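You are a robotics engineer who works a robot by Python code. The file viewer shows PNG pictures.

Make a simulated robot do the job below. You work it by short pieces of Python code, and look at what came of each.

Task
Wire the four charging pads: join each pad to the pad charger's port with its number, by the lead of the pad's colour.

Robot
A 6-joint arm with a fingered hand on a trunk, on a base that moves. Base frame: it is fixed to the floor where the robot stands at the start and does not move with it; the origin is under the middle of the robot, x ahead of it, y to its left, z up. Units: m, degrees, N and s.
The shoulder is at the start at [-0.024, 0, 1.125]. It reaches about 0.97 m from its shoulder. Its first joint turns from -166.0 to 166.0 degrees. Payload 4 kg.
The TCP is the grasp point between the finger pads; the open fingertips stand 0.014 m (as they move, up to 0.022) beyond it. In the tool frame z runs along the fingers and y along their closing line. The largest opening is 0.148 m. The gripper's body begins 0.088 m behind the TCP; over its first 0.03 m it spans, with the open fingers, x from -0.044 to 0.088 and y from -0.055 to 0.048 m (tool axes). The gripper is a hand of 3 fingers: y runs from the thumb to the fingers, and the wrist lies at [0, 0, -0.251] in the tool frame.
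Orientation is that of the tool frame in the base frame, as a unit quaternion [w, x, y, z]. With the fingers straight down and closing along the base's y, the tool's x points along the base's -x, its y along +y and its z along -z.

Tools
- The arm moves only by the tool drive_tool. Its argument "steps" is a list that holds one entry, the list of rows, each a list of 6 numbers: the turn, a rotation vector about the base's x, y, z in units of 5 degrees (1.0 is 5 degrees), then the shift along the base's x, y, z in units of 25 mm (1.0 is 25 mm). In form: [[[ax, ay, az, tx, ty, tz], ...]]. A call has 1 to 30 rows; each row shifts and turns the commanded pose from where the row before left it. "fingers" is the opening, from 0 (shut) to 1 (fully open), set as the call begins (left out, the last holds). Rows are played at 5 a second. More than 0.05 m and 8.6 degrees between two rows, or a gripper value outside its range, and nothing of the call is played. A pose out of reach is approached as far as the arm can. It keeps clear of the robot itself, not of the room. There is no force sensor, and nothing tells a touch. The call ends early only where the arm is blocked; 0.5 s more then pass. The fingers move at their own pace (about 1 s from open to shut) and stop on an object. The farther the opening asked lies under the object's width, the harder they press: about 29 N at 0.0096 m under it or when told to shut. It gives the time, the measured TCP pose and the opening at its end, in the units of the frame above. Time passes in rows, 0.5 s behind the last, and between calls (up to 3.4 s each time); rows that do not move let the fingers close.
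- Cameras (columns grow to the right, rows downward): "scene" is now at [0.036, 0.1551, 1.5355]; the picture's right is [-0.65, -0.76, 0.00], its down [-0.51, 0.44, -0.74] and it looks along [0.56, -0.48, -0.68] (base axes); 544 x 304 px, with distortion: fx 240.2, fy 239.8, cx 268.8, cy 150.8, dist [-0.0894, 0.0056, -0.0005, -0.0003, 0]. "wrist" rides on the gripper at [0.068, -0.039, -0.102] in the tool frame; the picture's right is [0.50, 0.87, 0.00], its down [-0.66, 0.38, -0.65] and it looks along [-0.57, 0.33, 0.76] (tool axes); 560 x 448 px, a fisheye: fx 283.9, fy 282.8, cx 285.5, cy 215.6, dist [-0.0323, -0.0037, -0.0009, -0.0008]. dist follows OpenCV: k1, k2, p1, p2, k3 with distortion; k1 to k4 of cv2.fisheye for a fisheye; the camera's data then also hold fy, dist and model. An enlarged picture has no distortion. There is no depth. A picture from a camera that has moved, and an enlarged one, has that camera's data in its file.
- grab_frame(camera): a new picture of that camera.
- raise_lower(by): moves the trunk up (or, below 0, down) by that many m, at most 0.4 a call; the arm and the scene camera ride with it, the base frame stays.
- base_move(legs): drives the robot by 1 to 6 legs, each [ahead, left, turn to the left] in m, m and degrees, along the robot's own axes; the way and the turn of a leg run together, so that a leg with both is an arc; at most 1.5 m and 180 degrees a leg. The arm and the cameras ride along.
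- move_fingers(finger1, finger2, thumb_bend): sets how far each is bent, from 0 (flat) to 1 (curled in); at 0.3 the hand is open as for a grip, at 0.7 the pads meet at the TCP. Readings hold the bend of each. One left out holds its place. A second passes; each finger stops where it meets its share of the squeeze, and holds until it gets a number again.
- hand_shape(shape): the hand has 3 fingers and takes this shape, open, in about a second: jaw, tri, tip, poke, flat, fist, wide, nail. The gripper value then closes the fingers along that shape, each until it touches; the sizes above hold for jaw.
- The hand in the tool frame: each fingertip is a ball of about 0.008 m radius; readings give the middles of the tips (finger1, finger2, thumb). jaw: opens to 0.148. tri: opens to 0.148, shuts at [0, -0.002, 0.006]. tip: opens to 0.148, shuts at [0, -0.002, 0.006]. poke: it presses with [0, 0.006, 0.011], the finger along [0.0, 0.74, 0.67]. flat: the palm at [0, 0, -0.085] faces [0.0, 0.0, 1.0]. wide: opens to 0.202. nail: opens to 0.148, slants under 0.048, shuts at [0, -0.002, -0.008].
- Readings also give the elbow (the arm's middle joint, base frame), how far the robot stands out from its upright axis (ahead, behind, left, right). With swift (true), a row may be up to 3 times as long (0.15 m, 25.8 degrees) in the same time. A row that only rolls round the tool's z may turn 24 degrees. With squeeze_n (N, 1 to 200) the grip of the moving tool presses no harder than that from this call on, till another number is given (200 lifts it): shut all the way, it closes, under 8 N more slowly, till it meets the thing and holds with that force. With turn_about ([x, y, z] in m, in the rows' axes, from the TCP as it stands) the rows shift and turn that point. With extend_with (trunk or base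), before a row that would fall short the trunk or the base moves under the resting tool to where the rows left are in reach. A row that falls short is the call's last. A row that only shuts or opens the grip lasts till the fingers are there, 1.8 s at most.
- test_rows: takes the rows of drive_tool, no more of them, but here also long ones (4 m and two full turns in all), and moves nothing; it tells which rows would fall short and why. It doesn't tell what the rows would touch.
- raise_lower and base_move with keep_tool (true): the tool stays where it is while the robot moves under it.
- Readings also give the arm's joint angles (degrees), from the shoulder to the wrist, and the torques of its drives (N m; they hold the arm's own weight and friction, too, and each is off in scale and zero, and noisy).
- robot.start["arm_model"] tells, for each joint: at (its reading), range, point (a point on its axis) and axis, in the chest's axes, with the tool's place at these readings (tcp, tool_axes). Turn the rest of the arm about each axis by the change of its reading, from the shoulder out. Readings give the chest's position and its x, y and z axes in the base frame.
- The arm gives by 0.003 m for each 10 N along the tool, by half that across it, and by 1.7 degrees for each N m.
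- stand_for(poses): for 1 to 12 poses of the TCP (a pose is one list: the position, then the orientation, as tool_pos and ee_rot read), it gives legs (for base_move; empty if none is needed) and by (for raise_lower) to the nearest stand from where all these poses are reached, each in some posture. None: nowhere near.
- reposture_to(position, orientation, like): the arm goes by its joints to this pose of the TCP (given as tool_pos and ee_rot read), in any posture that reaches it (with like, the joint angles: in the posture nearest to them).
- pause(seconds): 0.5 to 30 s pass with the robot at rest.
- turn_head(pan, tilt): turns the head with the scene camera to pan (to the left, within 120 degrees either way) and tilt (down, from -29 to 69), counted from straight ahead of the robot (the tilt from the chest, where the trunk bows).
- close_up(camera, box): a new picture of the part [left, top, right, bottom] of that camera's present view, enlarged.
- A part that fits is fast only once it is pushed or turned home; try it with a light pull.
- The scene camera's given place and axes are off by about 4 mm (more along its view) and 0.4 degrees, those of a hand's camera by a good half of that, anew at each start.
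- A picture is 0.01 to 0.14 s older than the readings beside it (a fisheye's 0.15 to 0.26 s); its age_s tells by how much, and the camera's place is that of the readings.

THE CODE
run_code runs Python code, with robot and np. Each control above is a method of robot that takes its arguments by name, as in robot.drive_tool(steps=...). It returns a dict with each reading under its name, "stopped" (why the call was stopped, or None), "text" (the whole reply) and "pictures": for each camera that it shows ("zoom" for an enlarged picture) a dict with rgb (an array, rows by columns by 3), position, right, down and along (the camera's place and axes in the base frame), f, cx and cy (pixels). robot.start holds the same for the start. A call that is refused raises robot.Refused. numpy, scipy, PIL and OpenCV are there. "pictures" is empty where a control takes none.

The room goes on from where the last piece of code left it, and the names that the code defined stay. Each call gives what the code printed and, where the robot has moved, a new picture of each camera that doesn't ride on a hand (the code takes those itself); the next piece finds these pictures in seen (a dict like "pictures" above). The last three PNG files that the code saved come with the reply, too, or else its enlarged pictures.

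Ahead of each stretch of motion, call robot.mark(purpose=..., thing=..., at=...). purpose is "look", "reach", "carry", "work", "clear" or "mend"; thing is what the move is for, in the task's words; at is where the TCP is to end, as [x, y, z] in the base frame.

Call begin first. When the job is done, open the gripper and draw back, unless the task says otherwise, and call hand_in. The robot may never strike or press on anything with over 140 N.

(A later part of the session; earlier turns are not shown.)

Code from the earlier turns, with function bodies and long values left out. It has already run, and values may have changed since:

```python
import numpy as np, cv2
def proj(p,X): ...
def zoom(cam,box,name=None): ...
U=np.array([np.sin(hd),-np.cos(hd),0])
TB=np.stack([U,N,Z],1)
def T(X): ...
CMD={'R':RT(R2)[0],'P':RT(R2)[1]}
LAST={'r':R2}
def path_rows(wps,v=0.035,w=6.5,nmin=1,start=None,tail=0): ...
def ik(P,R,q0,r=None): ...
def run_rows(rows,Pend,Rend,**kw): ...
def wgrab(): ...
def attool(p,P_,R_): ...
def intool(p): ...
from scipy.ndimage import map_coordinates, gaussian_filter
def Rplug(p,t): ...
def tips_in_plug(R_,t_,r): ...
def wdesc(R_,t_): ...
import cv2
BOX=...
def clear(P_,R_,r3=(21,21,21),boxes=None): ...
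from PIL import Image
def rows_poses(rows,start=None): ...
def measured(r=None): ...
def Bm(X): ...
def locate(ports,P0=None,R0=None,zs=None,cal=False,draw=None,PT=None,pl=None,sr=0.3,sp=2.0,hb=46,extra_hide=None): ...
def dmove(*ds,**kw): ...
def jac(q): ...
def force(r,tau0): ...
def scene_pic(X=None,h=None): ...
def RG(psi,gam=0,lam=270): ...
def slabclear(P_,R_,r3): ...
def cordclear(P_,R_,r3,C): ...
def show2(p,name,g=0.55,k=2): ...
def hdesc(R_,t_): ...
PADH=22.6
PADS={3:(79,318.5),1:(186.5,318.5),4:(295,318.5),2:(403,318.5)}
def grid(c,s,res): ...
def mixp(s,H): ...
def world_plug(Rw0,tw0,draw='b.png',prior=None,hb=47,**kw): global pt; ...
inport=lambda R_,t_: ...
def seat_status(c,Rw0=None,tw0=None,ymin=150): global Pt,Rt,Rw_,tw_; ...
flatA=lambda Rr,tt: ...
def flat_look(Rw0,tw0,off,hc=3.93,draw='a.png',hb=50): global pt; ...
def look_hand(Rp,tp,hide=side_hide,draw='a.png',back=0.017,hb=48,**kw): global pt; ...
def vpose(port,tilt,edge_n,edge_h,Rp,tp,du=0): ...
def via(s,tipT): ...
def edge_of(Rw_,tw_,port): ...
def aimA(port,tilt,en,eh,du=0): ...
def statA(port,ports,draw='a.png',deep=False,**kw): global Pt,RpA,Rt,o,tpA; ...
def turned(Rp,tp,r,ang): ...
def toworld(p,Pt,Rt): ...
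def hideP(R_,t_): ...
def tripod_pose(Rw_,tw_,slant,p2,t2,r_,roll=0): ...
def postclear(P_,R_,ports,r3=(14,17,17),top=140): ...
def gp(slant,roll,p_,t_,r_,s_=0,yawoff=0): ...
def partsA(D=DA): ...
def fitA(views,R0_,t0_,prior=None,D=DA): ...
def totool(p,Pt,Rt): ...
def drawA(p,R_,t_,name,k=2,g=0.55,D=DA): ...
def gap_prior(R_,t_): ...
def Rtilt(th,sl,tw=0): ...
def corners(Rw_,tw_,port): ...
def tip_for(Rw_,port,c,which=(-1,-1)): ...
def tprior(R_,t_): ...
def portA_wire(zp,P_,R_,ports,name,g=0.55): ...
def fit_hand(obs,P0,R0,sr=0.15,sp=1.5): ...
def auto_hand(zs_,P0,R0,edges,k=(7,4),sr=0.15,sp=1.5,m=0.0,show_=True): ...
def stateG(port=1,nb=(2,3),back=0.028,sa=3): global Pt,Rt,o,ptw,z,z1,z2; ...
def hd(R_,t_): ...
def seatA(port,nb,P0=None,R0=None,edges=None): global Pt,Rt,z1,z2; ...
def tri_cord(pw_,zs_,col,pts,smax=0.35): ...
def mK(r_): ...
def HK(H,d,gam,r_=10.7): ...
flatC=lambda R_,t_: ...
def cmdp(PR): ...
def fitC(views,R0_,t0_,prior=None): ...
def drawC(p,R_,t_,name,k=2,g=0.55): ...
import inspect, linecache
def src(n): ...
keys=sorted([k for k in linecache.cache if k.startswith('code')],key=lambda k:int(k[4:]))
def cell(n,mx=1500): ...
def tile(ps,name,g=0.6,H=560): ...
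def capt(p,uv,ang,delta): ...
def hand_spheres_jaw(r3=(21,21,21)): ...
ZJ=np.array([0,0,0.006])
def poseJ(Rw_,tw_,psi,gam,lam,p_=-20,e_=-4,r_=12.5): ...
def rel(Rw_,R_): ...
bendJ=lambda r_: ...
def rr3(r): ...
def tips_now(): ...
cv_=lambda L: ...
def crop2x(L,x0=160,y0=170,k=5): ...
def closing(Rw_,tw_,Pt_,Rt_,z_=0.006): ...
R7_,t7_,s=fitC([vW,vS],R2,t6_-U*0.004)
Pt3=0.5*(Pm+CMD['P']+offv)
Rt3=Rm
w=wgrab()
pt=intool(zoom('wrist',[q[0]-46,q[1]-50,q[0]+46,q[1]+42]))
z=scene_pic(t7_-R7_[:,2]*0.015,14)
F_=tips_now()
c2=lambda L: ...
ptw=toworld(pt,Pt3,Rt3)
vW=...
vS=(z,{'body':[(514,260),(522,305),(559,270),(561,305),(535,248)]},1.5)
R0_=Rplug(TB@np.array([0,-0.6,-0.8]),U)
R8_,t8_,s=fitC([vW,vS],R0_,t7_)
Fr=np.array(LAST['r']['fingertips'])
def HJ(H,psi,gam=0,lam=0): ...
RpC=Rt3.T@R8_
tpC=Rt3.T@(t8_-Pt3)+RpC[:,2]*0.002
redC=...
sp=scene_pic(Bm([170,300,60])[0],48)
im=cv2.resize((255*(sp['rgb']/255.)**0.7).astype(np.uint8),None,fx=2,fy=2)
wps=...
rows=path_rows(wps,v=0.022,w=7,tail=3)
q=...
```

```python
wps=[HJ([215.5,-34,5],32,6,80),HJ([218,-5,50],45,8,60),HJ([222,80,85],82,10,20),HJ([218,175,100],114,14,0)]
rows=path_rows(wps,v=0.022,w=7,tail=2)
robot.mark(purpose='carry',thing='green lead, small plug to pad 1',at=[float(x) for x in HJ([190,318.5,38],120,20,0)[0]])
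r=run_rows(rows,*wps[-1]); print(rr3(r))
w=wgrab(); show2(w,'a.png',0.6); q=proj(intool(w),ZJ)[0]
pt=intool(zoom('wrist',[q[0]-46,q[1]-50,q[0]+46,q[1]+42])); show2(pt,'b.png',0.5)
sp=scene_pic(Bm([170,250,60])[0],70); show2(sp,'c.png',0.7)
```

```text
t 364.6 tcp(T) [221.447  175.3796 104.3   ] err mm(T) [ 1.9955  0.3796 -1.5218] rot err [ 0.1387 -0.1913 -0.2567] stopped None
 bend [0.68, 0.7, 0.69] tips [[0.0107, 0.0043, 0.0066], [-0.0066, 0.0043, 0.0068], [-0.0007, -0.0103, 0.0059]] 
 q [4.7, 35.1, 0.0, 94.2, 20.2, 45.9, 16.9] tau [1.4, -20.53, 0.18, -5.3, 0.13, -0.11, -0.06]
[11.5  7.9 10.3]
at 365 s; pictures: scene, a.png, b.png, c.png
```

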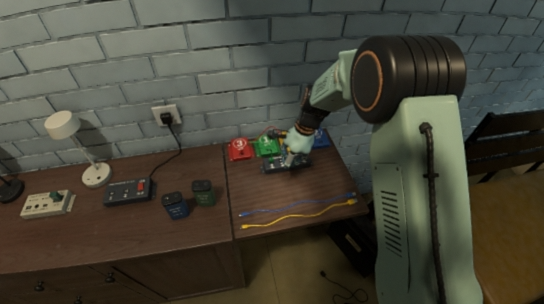

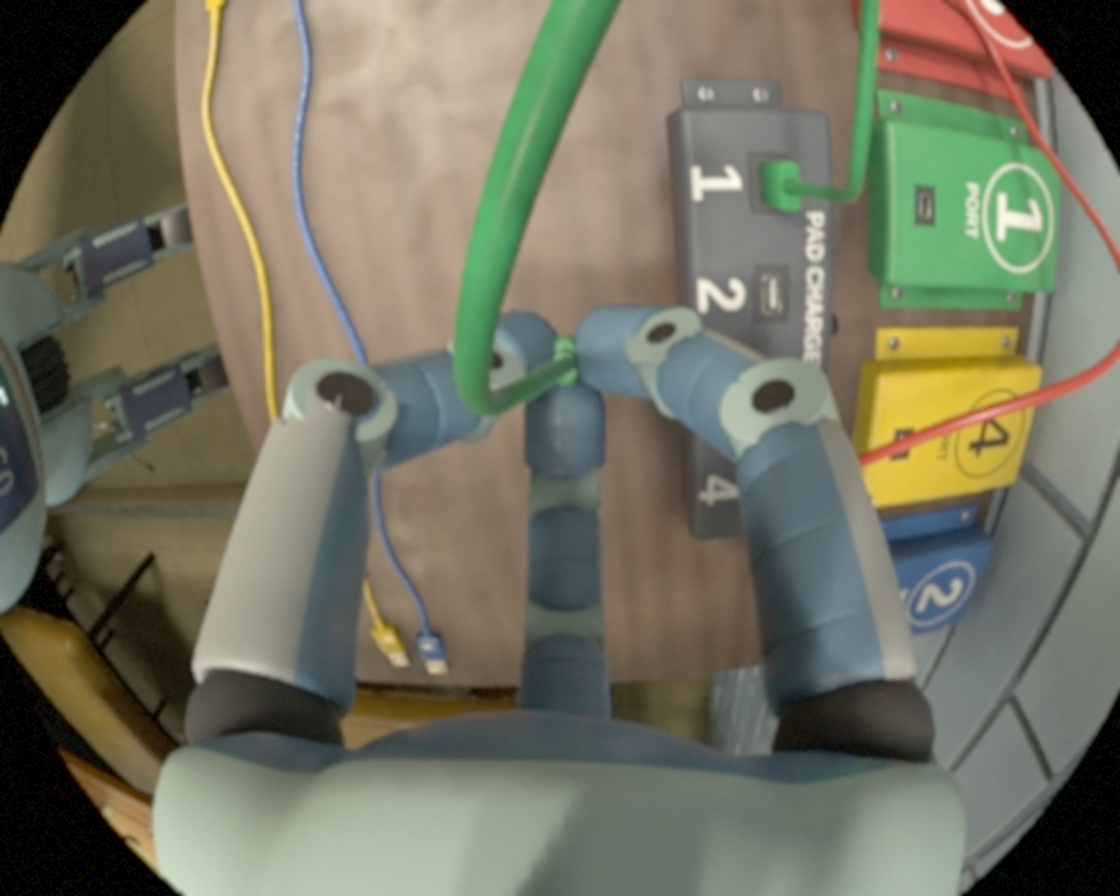

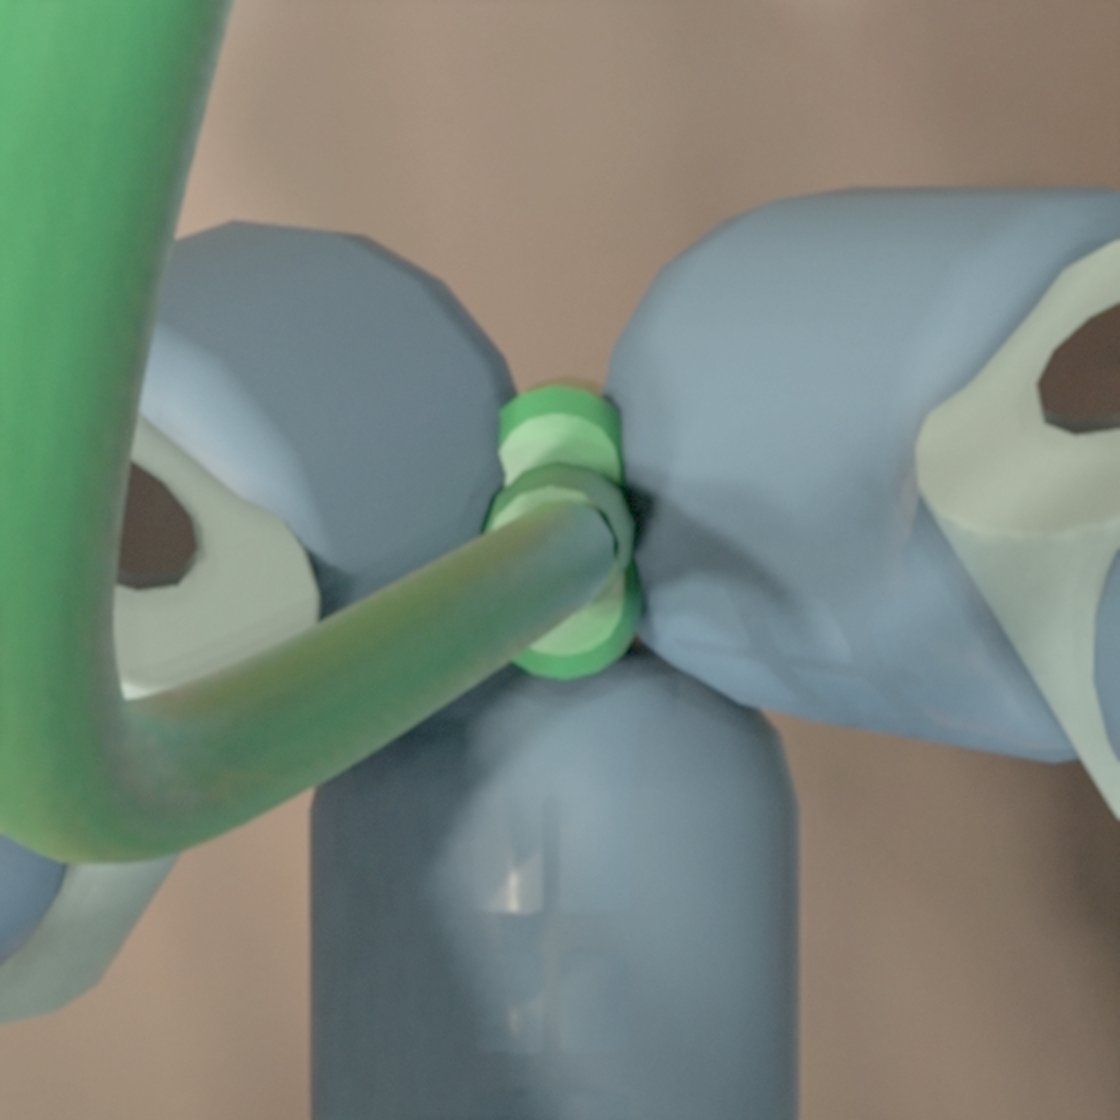

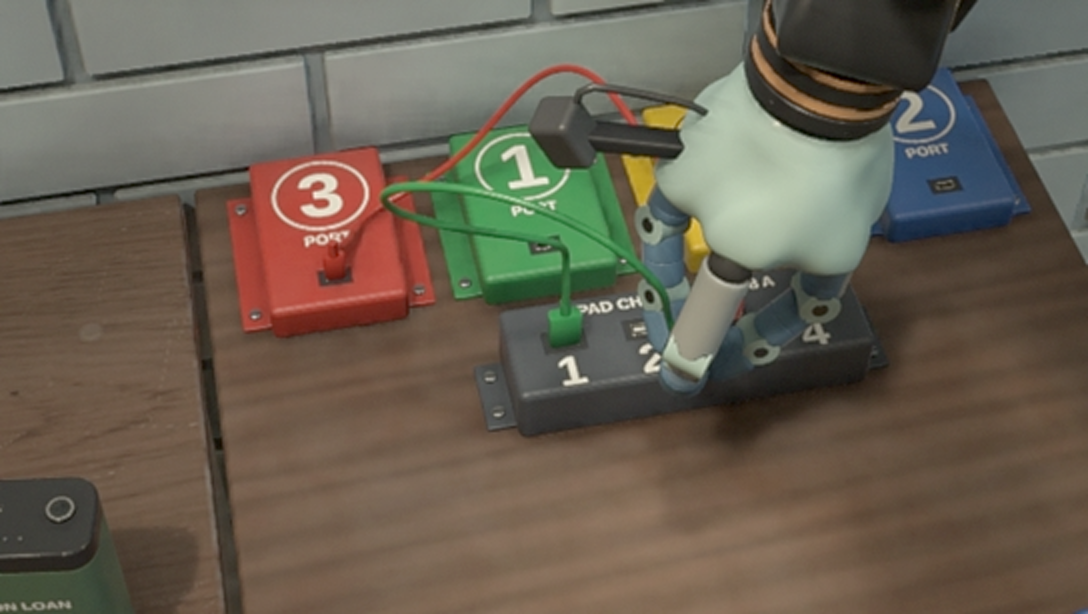

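```python
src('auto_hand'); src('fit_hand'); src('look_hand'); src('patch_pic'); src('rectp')
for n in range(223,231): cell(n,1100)
Pm,Rm=measured(); wP=attool(w,Pm,Rm)
tri_cord(wP,sp,'red' if True else None,np.array([(975,25),(1000,75),(1030,130),(1065,185),(1100,230),(1116,260),(1112,362),(1080,385),(1030,402),(960,425),(900,450),(866,463)])/2.)
```

```text
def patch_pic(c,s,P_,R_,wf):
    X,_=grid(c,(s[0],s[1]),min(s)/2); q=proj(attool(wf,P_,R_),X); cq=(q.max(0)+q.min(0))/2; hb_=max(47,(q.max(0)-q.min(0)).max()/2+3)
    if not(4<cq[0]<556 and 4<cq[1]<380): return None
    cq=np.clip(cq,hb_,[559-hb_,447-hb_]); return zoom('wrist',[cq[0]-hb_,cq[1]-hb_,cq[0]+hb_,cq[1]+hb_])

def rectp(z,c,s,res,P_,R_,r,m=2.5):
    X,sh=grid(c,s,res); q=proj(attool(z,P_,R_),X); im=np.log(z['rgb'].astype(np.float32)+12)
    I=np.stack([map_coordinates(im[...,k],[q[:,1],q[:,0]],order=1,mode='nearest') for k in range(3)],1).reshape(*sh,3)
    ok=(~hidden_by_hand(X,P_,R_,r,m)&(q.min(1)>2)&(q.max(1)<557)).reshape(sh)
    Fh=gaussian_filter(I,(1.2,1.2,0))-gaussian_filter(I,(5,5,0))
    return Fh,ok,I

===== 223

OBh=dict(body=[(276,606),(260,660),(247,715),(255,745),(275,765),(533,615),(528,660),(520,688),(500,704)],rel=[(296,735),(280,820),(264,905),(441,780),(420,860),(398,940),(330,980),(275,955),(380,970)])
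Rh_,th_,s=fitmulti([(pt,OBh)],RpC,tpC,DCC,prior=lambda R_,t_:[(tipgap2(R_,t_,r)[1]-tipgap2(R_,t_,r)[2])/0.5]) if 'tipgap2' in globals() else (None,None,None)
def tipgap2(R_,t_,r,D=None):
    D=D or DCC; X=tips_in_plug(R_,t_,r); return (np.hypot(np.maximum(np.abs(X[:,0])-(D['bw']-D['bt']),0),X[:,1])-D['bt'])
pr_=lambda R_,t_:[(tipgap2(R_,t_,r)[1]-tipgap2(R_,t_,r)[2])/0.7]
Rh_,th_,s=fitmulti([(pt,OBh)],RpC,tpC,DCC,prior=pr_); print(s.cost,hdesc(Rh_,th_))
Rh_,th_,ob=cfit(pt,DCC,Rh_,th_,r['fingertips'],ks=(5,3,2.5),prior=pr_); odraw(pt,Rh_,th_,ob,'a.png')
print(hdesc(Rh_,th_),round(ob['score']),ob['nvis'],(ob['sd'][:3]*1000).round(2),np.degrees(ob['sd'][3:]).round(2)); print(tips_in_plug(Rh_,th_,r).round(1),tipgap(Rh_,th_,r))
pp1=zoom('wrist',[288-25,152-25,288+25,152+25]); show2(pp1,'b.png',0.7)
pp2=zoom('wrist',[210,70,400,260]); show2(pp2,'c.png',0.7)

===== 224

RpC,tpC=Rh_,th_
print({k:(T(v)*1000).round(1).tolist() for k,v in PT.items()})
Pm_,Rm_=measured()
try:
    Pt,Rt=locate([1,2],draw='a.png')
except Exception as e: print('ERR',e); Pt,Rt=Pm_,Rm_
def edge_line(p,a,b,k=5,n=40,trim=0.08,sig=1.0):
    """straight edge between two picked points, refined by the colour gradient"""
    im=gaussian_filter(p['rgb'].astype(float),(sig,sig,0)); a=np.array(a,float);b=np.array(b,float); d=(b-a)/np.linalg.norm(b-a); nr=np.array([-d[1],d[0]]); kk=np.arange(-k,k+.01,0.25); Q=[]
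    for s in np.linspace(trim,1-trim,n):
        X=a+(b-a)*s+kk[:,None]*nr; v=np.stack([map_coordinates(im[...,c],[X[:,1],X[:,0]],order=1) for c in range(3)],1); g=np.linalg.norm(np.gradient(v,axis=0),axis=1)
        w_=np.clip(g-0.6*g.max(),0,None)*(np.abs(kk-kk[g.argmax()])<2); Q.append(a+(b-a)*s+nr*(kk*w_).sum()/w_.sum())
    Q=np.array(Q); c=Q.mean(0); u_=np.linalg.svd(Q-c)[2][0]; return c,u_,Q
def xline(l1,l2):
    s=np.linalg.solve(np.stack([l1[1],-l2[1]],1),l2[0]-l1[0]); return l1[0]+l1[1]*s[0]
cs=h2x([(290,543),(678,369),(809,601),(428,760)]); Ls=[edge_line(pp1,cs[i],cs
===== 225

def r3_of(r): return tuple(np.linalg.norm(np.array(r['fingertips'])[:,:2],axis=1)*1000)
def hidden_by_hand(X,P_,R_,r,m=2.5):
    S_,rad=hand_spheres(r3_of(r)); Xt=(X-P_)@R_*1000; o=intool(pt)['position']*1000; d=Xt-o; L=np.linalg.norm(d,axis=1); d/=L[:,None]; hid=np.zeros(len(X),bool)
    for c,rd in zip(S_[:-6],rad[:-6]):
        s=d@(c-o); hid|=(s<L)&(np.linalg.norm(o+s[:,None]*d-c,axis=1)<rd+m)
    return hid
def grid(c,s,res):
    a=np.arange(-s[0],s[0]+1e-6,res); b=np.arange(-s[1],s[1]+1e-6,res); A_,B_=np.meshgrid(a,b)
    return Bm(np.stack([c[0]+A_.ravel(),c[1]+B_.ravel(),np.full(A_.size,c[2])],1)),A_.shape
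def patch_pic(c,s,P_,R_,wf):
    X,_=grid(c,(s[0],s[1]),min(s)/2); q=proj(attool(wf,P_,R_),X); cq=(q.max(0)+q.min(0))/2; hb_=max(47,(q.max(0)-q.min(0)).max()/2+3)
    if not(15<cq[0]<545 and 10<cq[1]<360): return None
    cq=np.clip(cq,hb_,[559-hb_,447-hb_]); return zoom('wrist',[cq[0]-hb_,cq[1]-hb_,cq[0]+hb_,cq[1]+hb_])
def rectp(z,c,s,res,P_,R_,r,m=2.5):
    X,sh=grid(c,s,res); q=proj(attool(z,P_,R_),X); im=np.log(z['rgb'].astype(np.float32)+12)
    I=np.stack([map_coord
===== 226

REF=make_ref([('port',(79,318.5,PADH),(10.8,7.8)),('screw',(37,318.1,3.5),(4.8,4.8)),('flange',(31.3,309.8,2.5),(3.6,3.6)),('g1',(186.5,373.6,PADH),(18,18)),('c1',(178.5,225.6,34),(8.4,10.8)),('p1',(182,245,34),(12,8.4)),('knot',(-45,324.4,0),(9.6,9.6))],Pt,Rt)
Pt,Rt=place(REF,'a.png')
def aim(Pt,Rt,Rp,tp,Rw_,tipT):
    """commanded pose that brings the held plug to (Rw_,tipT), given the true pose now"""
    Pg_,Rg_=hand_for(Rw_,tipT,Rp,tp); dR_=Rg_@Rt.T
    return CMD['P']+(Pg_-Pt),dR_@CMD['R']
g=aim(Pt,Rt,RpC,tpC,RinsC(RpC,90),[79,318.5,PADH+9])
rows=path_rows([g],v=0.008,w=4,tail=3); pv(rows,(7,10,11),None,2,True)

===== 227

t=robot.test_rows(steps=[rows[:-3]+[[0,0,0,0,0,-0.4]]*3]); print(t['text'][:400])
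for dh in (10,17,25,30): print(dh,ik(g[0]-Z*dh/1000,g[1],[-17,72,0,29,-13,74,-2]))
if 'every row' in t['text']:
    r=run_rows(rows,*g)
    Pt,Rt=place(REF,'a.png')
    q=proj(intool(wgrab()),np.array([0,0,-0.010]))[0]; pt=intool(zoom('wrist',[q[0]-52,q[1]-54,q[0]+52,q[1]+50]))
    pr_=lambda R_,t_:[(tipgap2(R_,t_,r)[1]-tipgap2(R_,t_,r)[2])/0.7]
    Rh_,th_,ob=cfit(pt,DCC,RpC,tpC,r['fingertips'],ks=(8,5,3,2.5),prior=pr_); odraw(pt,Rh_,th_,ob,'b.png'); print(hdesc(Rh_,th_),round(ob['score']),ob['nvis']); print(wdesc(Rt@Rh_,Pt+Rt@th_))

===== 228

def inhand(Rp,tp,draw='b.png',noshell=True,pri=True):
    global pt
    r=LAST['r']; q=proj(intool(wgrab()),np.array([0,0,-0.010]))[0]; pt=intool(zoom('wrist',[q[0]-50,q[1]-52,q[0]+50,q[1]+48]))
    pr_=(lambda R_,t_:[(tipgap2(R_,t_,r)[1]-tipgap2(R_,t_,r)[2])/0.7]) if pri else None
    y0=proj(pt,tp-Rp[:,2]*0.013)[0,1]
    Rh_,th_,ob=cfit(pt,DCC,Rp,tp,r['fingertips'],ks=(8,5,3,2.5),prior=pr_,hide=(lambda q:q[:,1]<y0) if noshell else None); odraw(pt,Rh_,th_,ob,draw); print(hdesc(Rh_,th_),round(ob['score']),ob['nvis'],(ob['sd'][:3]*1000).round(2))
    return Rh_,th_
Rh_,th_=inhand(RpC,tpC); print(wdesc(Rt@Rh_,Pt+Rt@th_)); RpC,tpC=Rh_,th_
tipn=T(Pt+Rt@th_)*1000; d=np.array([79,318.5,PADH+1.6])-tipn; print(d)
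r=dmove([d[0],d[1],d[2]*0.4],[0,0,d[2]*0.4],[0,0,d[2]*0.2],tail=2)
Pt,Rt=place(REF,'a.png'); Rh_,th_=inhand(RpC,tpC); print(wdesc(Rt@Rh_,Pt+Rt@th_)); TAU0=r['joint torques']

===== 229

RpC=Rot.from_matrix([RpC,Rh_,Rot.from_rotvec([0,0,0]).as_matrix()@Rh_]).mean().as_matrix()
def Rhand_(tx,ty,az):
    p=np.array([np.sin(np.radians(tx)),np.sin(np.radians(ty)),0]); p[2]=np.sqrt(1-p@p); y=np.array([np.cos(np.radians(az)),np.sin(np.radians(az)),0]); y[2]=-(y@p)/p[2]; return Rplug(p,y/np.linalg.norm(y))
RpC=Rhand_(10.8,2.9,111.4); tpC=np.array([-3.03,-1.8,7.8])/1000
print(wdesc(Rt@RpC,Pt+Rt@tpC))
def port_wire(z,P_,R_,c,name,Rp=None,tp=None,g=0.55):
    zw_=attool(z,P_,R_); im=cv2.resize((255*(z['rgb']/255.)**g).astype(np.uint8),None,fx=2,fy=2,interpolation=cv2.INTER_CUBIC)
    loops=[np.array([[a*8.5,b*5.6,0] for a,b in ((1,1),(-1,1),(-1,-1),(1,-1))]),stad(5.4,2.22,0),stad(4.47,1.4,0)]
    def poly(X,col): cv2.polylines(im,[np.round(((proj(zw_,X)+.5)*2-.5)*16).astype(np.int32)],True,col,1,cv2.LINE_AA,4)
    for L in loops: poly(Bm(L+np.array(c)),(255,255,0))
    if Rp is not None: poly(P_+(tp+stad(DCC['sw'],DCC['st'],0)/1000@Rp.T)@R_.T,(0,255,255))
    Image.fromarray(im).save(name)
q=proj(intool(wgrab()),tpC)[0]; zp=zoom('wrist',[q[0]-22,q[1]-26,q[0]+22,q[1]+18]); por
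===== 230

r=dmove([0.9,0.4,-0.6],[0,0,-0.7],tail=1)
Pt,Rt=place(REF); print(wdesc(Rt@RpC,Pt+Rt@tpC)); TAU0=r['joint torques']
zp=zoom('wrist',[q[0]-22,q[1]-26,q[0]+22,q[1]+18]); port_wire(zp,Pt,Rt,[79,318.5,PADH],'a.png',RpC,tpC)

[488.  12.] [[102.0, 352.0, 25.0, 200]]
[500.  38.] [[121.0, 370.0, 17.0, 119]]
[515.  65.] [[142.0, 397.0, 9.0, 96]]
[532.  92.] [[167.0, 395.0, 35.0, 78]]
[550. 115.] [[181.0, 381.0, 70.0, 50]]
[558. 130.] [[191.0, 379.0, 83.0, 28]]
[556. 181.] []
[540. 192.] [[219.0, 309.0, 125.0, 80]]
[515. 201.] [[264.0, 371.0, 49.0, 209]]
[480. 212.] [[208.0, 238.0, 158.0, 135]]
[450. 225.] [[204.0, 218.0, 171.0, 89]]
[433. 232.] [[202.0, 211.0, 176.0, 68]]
at 365 s; pictures: none, as the robot has not moved
```

```python
r=LAST['r']; Pm,Rm=measured()
try: Pt,Rt=locate([2],draw='a.png')
except Exception as e: print('ERR',e); Pt,Rt=Pm,Rm
wf=attool(wgrab(),Pt,Rt); q=proj(wf,Bm([180,322,PADH]))[0]; print(q)
zp1=attool(zoom('wrist',[q[0]-55,q[1]-62,q[0]+55,q[1]+48]),Pt,Rt)
def ortho(p,c,s,res=0.1,name=None,g=0.6,step=10):
    X,sh=grid(c,s,res); q=proj(p,X); im=255*(p['rgb']/255.)**g
    I=np.stack([map_coordinates(im[...,k],[q[:,1],q[:,0]],order=1) for k in range(3)],1).reshape(*sh,3).astype(np.uint8)[::-1].copy()
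    for a in np.arange(np.ceil((c[0]-s[0])/step)*step,c[0]+s[0],step):
        x=int(round((a-c[0]+s[0])/res)); cv2.line(I,(x,0),(x,14),(255,255,0),1); cv2.putText(I,'%g'%a,(x+2,26),0,0.4,(255,255,0))
    for b in np.arange(np.ceil((c[1]-s[1])/step)*step,c[1]+s[1],step):
        y=int(round((c[1]+s[1]-b)/res)); cv2.line(I,(0,y),(14,y),(255,255,0),1); cv2.putText(I,'%g'%b,(16,y+4),0,0.4,(255,255,0))
    if name: Image.fromarray(I).save(name)
    return I
ortho(zp1,(180,322,PADH),(50,35),0.1,'b.png')
RpC_prev=RpC
```

```text
locate: true-read [-0.99  0.76  0.92] rot [-0.02 -0.06  0.  ] sd [0.46 0.37 0.7 ] inl 64/64 true-cmd [ 1.01  1.14 -0.6 ] 
[465.7232  96.2823]
at 365 s; pictures: a.png, b.png
```

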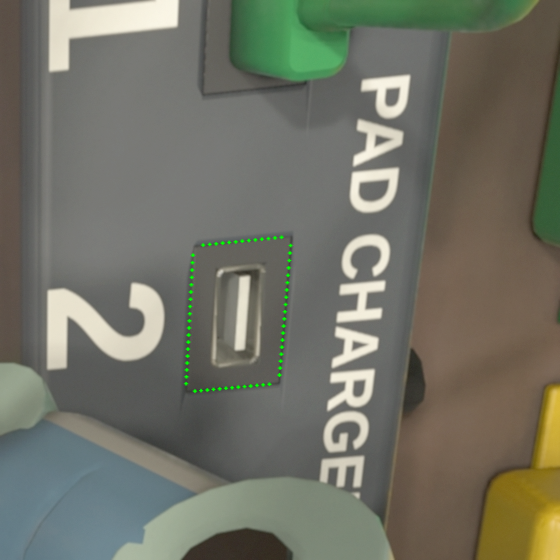

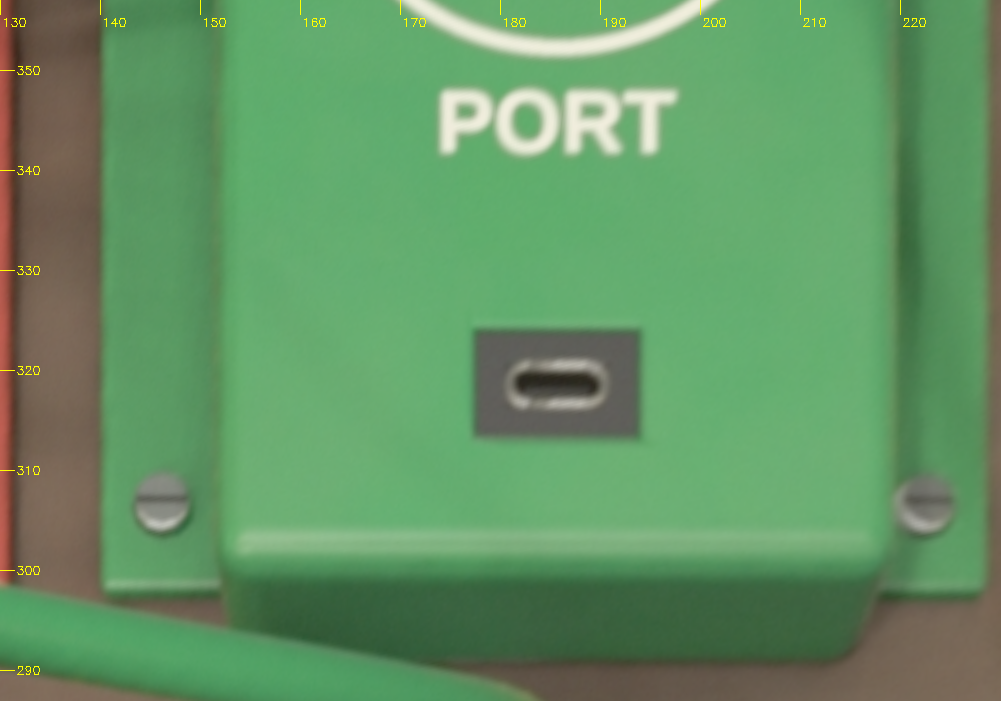

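```python
PADS[1]=(185.6,318.7); BOX['pad1']=([151.7,301,0],[219.5,400,22.6],3); BOX['pad3']=([45,301,0],[113,400,22.6],3)
redC=np.array([[259.5,246.3,63],[260,255,82],[258,290,95],[245,340,100],[215,375,98],[191,381,78],[160,385,45],[121,362,32],[100,340,35],[79,318.5,40]],float)
OF=np.array([0.7,-1.5,0.7])
wps=[HJ([210,250,100],120,8,0),HJ([185,298,82],120,3,0),HJ([150,315,60],120,0,0),HJ([135,315,46],120,0,0),HJ(np.array([136,314,32.3])-OF,120,0,0)]
rows=path_rows(wps,v=0.02,w=6,tail=0); end=HJ(np.array([152,314,32.3])-OF,120,0,0)
rows+=path_rows([end],v=0.004,start=wps[-1],tail=2); print(len(rows)); q=np.array(LAST['r']['joint angles'])
for P_,R_ in rows_poses(rows)[:-2]:
    q,e=ik(P_,R_,q); r3=(11,9,11); print((T(P_+R_@ZJ)*1000).round(0),'tip',(T(P_+R_@tpC)*1000).round(0),cordclear(P_,R_,r3,redC),postclear(P_,R_,(1,3),r3,top=95),clear(P_,R_,r3),q,e if e>0.001 else '')
zs=scene_pic(Pt+Rt@tpC,14); drawC(zs,Rt@RpC,Pt+Rt@tpC,'a.png')
```

```text
21
[217. 182. 100.] tip [220. 182.  82.] (65.9, 5) {1: (64, 42), 3: (70, 55)} {'table': 89.3} [ 4.1 35.8  0.  92.5 19.3 46.7 17.5] 
[216. 198. 100.] tip [219. 198.  82.] (54.6, 24) {1: (53, 31), 3: (59, 42)} {'table': 89.5} [ 3.3 37.6  0.  88.6 16.9 48.3 19.2] 
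[214. 217. 100.] tip [217. 217.  82.] (40.3, 24) {1: (44, 22), 3: (50, 27)} {'table': 89.7} [ 2.3 39.8  0.  83.9 14.3 50.2 20.8] 
[212. 235. 100.] tip [216. 235.  82.] (29.8, 24) {1: (41, 17), 3: (46, 17)} {'table': 89.9} [ 1.4 42.1  0.  78.9 11.9 52.3 22.2] 
[208. 252.  98.] tip [212. 253.  80.] (25.0, 24) {1: (38, 13), 3: (46, 17)} {'table': 88.2} [ 0.4 44.6  0.  73.9  9.5 54.4 24.1] 
[201. 268.  93.] tip [205. 269.  75.] (24.2, 24) {1: (32, 8), 3: (49, 28)} {'table': 83.6} [-0.9 47.4  0.  68.8  7.2 56.3 26.7] 
[193. 284.  87.] tip [198. 284.  70.] (26.4, 27) {1: (32, 10), 3: (55, 42)} {'table': 78.1} [-2.2 50.5  0.  63.4  4.9 58.4 29.5] 
[183. 297.  81.] tip [189. 297.  63.] (27.2, 31) {1: (36, 20), 3: (65, 53)} {'table': 71.6} [-3.6 53.6  0.  58.1  2.9 60.5 32. ] 
[170. 305.  72.] tip [176. 306.  55.] (31.3, 31) {1: (41, 30), 3: (75, 65)} {'table': 63.6} [-5.2 56.3  0.  53.9  1.1 62.1 34.4] 
[156. 312.  63.] tip [162. 312.  46.] (40.4, 31) {1: (47, 41), 3: (86, 77)} {'table': 54.4} [-6.7 59.   0.  50.1 -0.3 63.4 36.7] 
[143. 315.  52.] tip [149. 315.  34.] (28.6, 5) {1: (52, 51), 3: (91, 88)} {'table': 43.1} [-8.  61.2  0.  47.5 -1.1 63.9 38.2] 
[135. 315.  39.] tip [142. 316.  22.] (14.6, 5) {1: (55, 54), 3: (92, 93)} {'pad1': (10.4, 19), 'table': 30.3} [-8.6 62.7  0.  46.4 -1.3 63.4 38.9] 
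[135. 315.  32.] tip [142. 316.  14.] (9.2, 5) {1: (55, 54), 3: (90, 93)} {'pad3': (11.6, 38), 'pad1': (4.3, 19), 'table': 23.0} [-8.5 63.5  0.  46.1 -1.3 62.9 38.9] 
[137. 315.  32.] tip [144. 316.  14.] (10.1, 5) {1: (54, 54), 3: (89, 92)} {'pad3': (12.8, 38), 'pad1': (3.4, 19), 'table': 23.0} [-8.4 63.4  0.  46.2 -1.2 62.9 38.7] 
[140. 316.  32.] tip [147. 316.  14.] (12.0, 5) {1: (52, 54), 3: (87, 90)} {'pad1': (1.8, 19), 'table': 23.0} [-8.2 63.3  0.  46.4 -1.2 62.7 38.5] 
[143. 315.  32.] tip [150. 316.  14.] (14.2, 5) {1: (49, 51), 3: (84, 87)} {'pad1': (0.6, 19), 'table': 23.0} [-7.9 63.2  0.  46.7 -1.2 62.6 38.2] 
[147. 315.  32.] tip [154. 316.  14.] (16.5, 5) {1: (47, 48), 3: (82, 85)} {'pad1': (0.4, 19), 'table': 23.0} [-7.6 63.1  0.  46.9 -1.1 62.5 37.9] 
[150. 315.  32.] tip [157. 316.  14.] (18.5, 5) {1: (44, 45), 3: (80, 83)} {'pad1': (0.4, 19), 'table': 23.0} [-7.3 63.   0.  47.2 -1.1 62.4 37.6] 
[151. 315.  32.] tip [158. 316.  14.] (19.3, 5) {1: (43, 44), 3: (79, 82)} {'pad1': (0.4, 19), 'table': 23.0} [-7.2 62.9  0.  47.2 -1.1 62.3 37.5]
at 365 s; pictures: a.png
```

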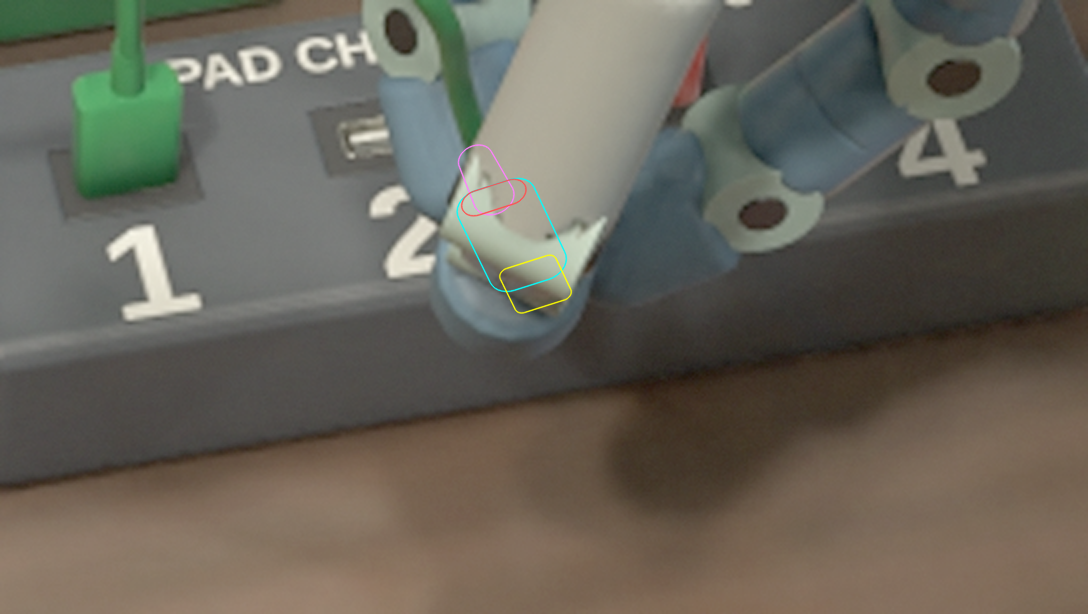

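```python
wps=[HJ([210,250,100],120,8,0),HJ([185,298,82],120,3,0),HJ([150,315,60],120,0,0),HJ([136,315,46],120,0,0),HJ(np.array([137.5,314,33.3])-OF,120,0,0)]
rows=path_rows(wps,v=0.02,w=6,tail=2)
r=run_rows(rows,*wps[-1]); print(rr3(r)); TAU0=r['joint torques']
Pm,Rm=measured(); print('H read',(T(Pm+Rm@ZJ)*1000).round(1))
w=wgrab(); show2(w,'a.png',0.6); q=proj(intool(w),ZJ)[0]
pt=intool(zoom('wrist',[q[0]-46,q[1]-50,q[0]+46,q[1]+42])); show2(pt,'b.png',0.6)
sp=scene_pic(Bm([145,314,22])[0],14); show2(sp,'c.png',0.7)
```

```text
t 367.7 tcp(T) [137.3716 316.9859  36.    ] err mm(T) [ 0.5716  1.4859 -2.6   ] rot err [ 0.108   0.2324 -0.1845] stopped None
 bend [0.68, 0.7, 0.69] tips [[0.0107, 0.0043, 0.0066], [-0.0067, 0.0045, 0.005], [-0.0007, -0.0103, 0.0059]] 
 q [-8.2, 63.3, 0.0, 46.5, -1.1, 62.6, 38.7] tau [1.24, -27.05, 0.15, -6.64, 0.01, -0.32, -0.07]
[11.5  8.1 10.3]
H read [137.3 317.   30. ]
Traceback (most recent call last):
  File "code389", line 5, in <module>
    w=wgrab(); show2(w,'a.png',0.6); q=proj(intool(w),ZJ)[0]
                                            ~~~~~~^^^
  File "code30", line 43, in intool
    def intool(p): return attool(p,np.zeros(3),np.eye(3))
                          ~~~~~~^^^^^^^^^^^^^^^^^^^^^^^^^
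  File "code30", line 42, in attool
    Rc=R_@RcT;q=dict(p);q.update(position=P_+R_@camT,right=Rc[:,0],down=Rc[:,1],along=Rc[:,2]);return fix(q)
                                                                                                      ~~~^^^
  File "code30", line 38, in fix
    R_=ortho(camR(p));q=dict(p);Rn=R_@Rot.from_rotvec(dc[3:]).as_matrix()
TypeError: ortho() missing 2 required positional arguments: 'c' and 's'
at 368 s; pictures: scene, a.png
```

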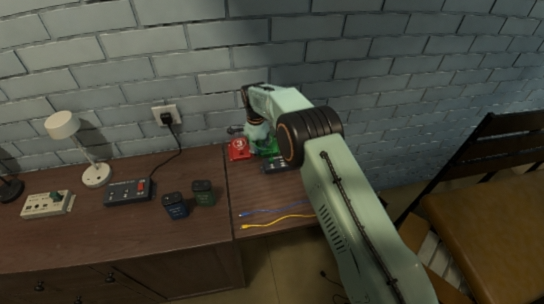

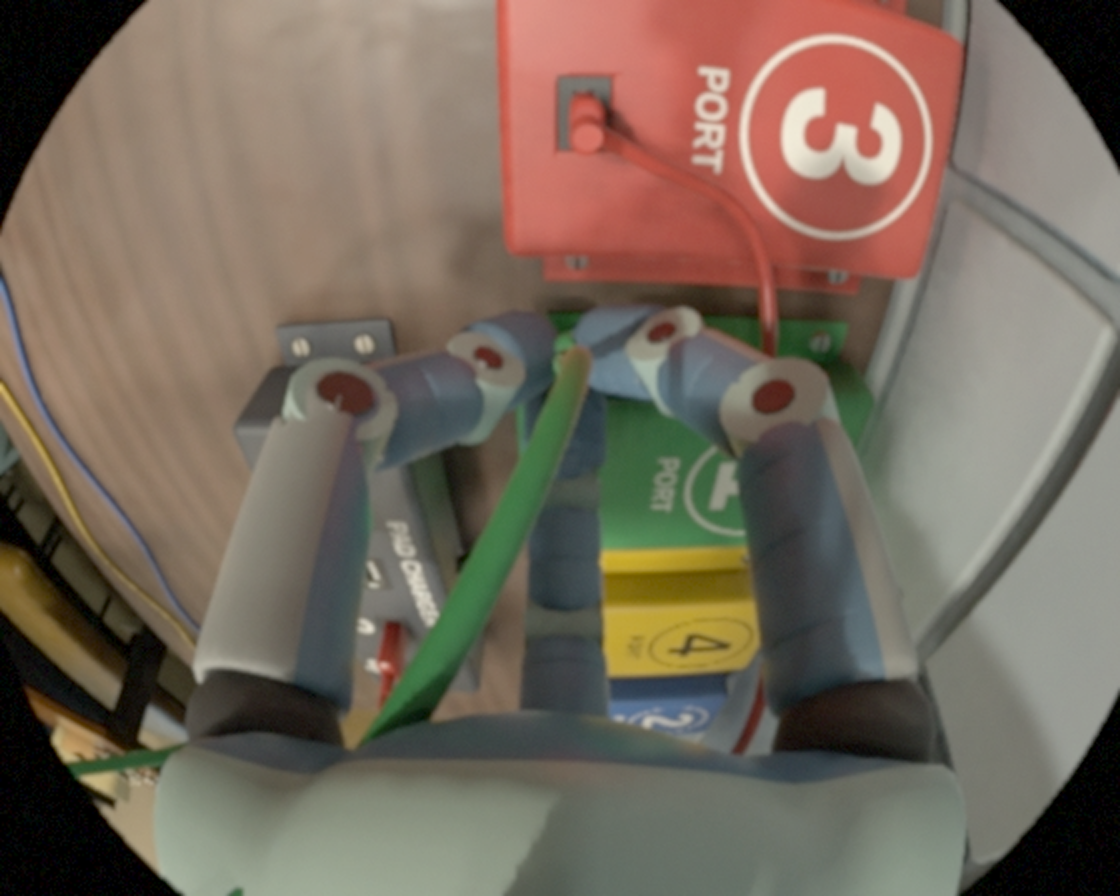

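```python
topview=ortho
import re
for k in keys:
    s_=''.join(linecache.cache[k][2])
    m=re.search(r'^def ortho\(.*?(?=^\S)',s_+'\nX',re.S|re.M)
    if m: print(k,m.group(0)); exec(m.group(0)); break
w=wgrab(); q=proj(intool(w),ZJ)[0]
pt=intool(zoom('wrist',[q[0]-46,q[1]-50,q[0]+46,q[1]+42])); show2(pt,'b.png',0.6)
sp=scene_pic(Bm([145,314,22])[0],14); show2(sp,'c.png',0.7)
sp2=scene_pic(Bm([150,280,90])[0],55); show2(sp2,'a.png',0.7)
```

```text
code29 def ortho(M):
    u_,_,v_=np.linalg.svd(M);return u_@v_
at 368 s; pictures: b.png, c.png, a.png
```

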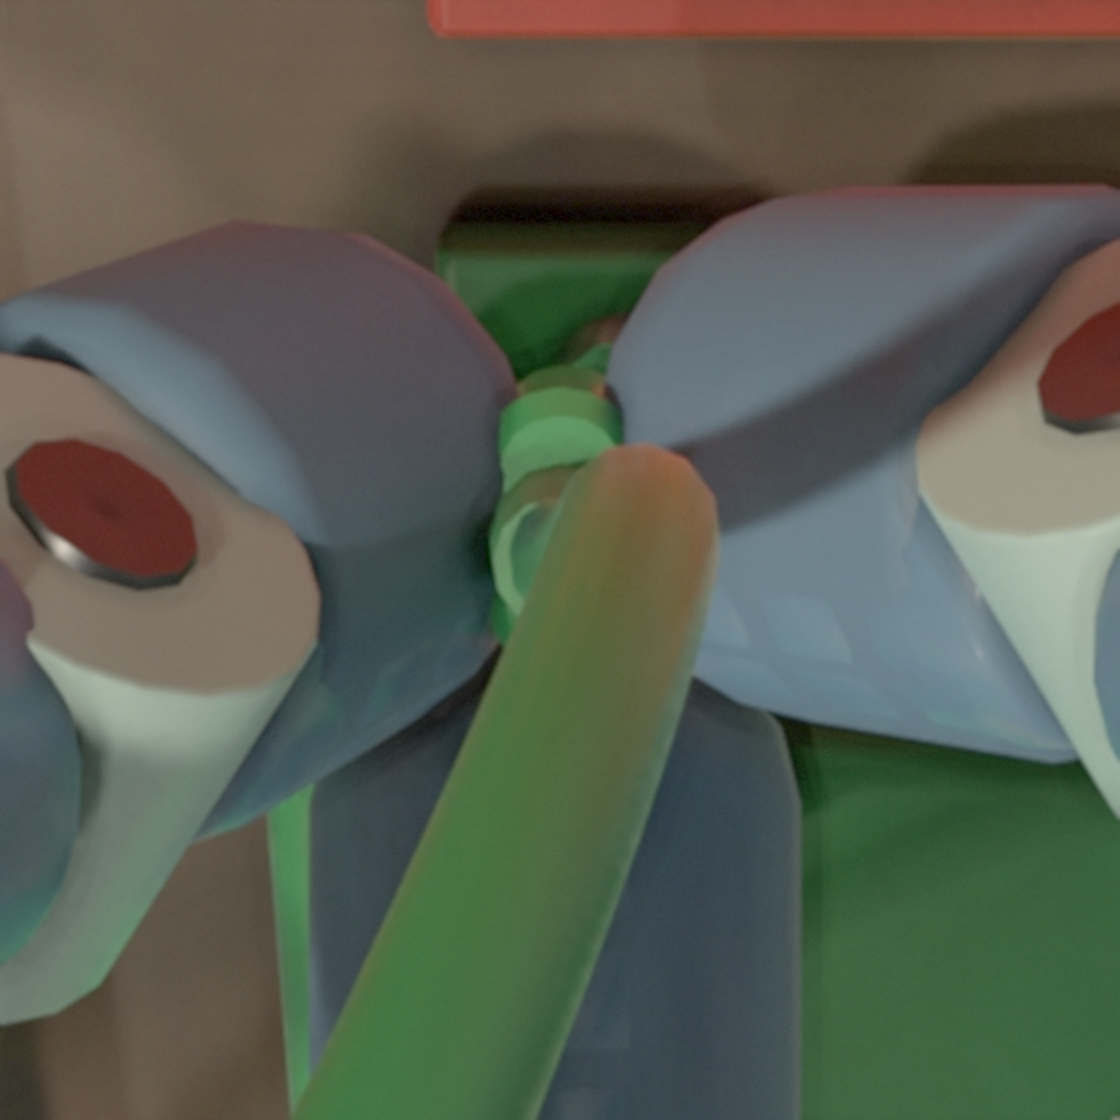

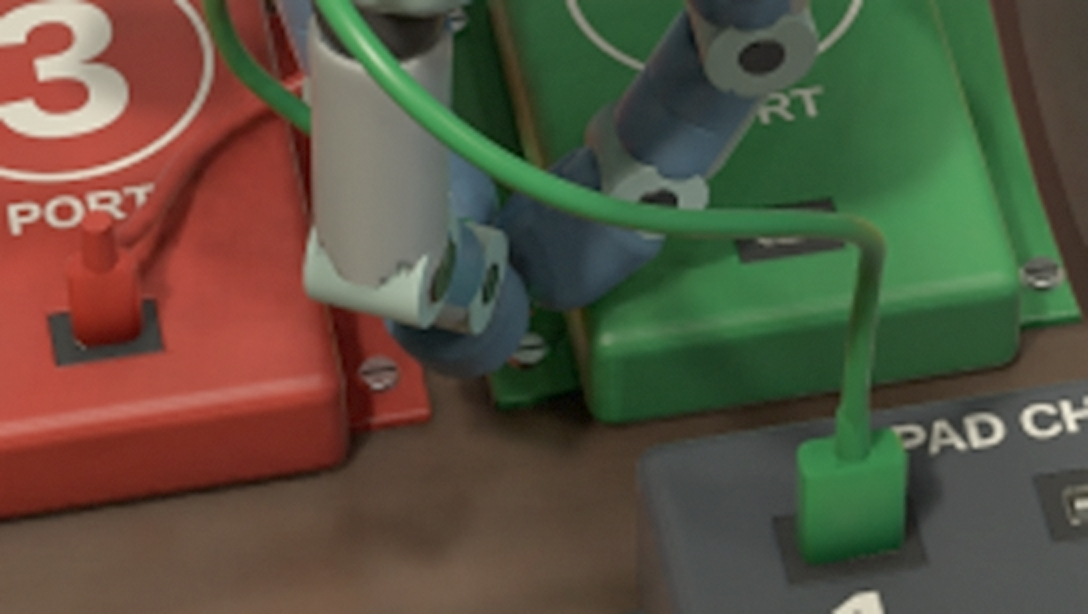

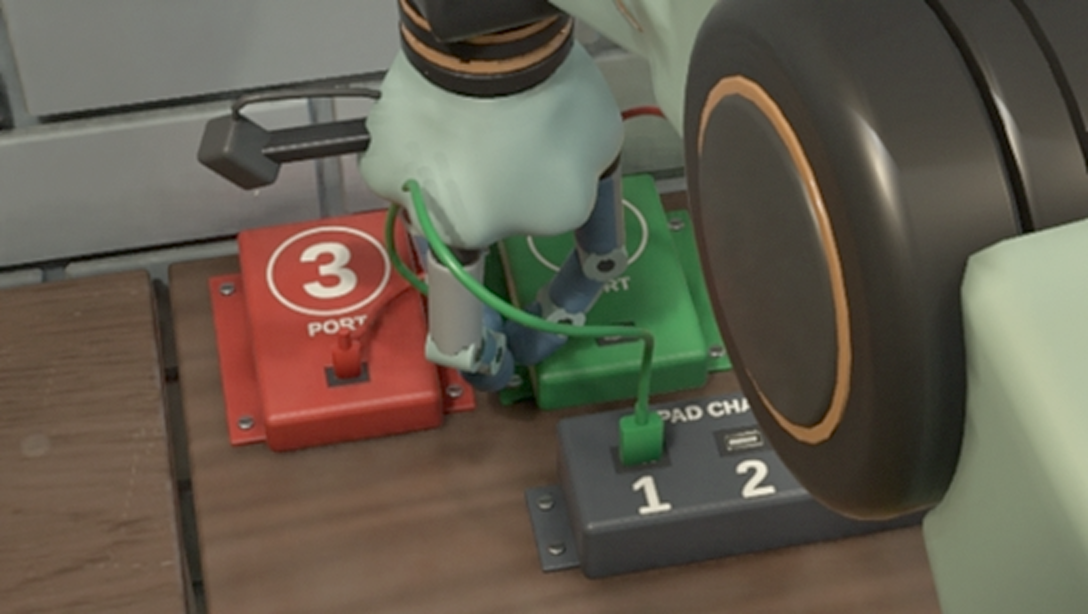

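```python
robot.mark(purpose='work',thing="green lead's small plug: turn it upright against pad 1's side",at=[float(x) for x in CMD['P']+U*0.014])
r=dmove([2.5,0,1.2],[4,0,0.3],[4,0,0],[3,0,0],tail=2); print(rr3(r),(force(r,TAU0)@TB).round(1))
Pm,Rm=measured(); print('H read',(T(Pm+Rm@ZJ)*1000).round(1))
w=wgrab(); q=proj(intool(w),ZJ)[0]
pt=intool(zoom('wrist',[q[0]-46,q[1]-56,q[0]+46,q[1]+36])); show2(pt,'b.png',0.6)
sp=scene_pic(Bm([150,314,22])[0],14); show2(sp,'c.png',0.7)
```

```text
t 369.1 tcp(T) [152.2589 316.5181  41.    ] err mm(T) [1.9589 1.0181 0.9   ] rot err [ 0.108   0.2324 -0.1845] stopped None
 bend [0.69, 0.68, 0.69] tips [[0.0084, 0.0057, 0.0056], [-0.0098, 0.0055, 0.0062], [0.0007, -0.0111, 0.0051]] 
 q [-7.0, 62.8, 0.0, 47.0, -0.9, 62.5, 37.4] tau [0.96, -26.24, 0.32, -6.88, -0.06, -0.19, -0.03]
[10.2 11.2 11.1] [-0.4 -0.1 -0.3]
H read [152.2 316.5  35. ]
at 370 s; pictures: scene, b.png, c.png
```

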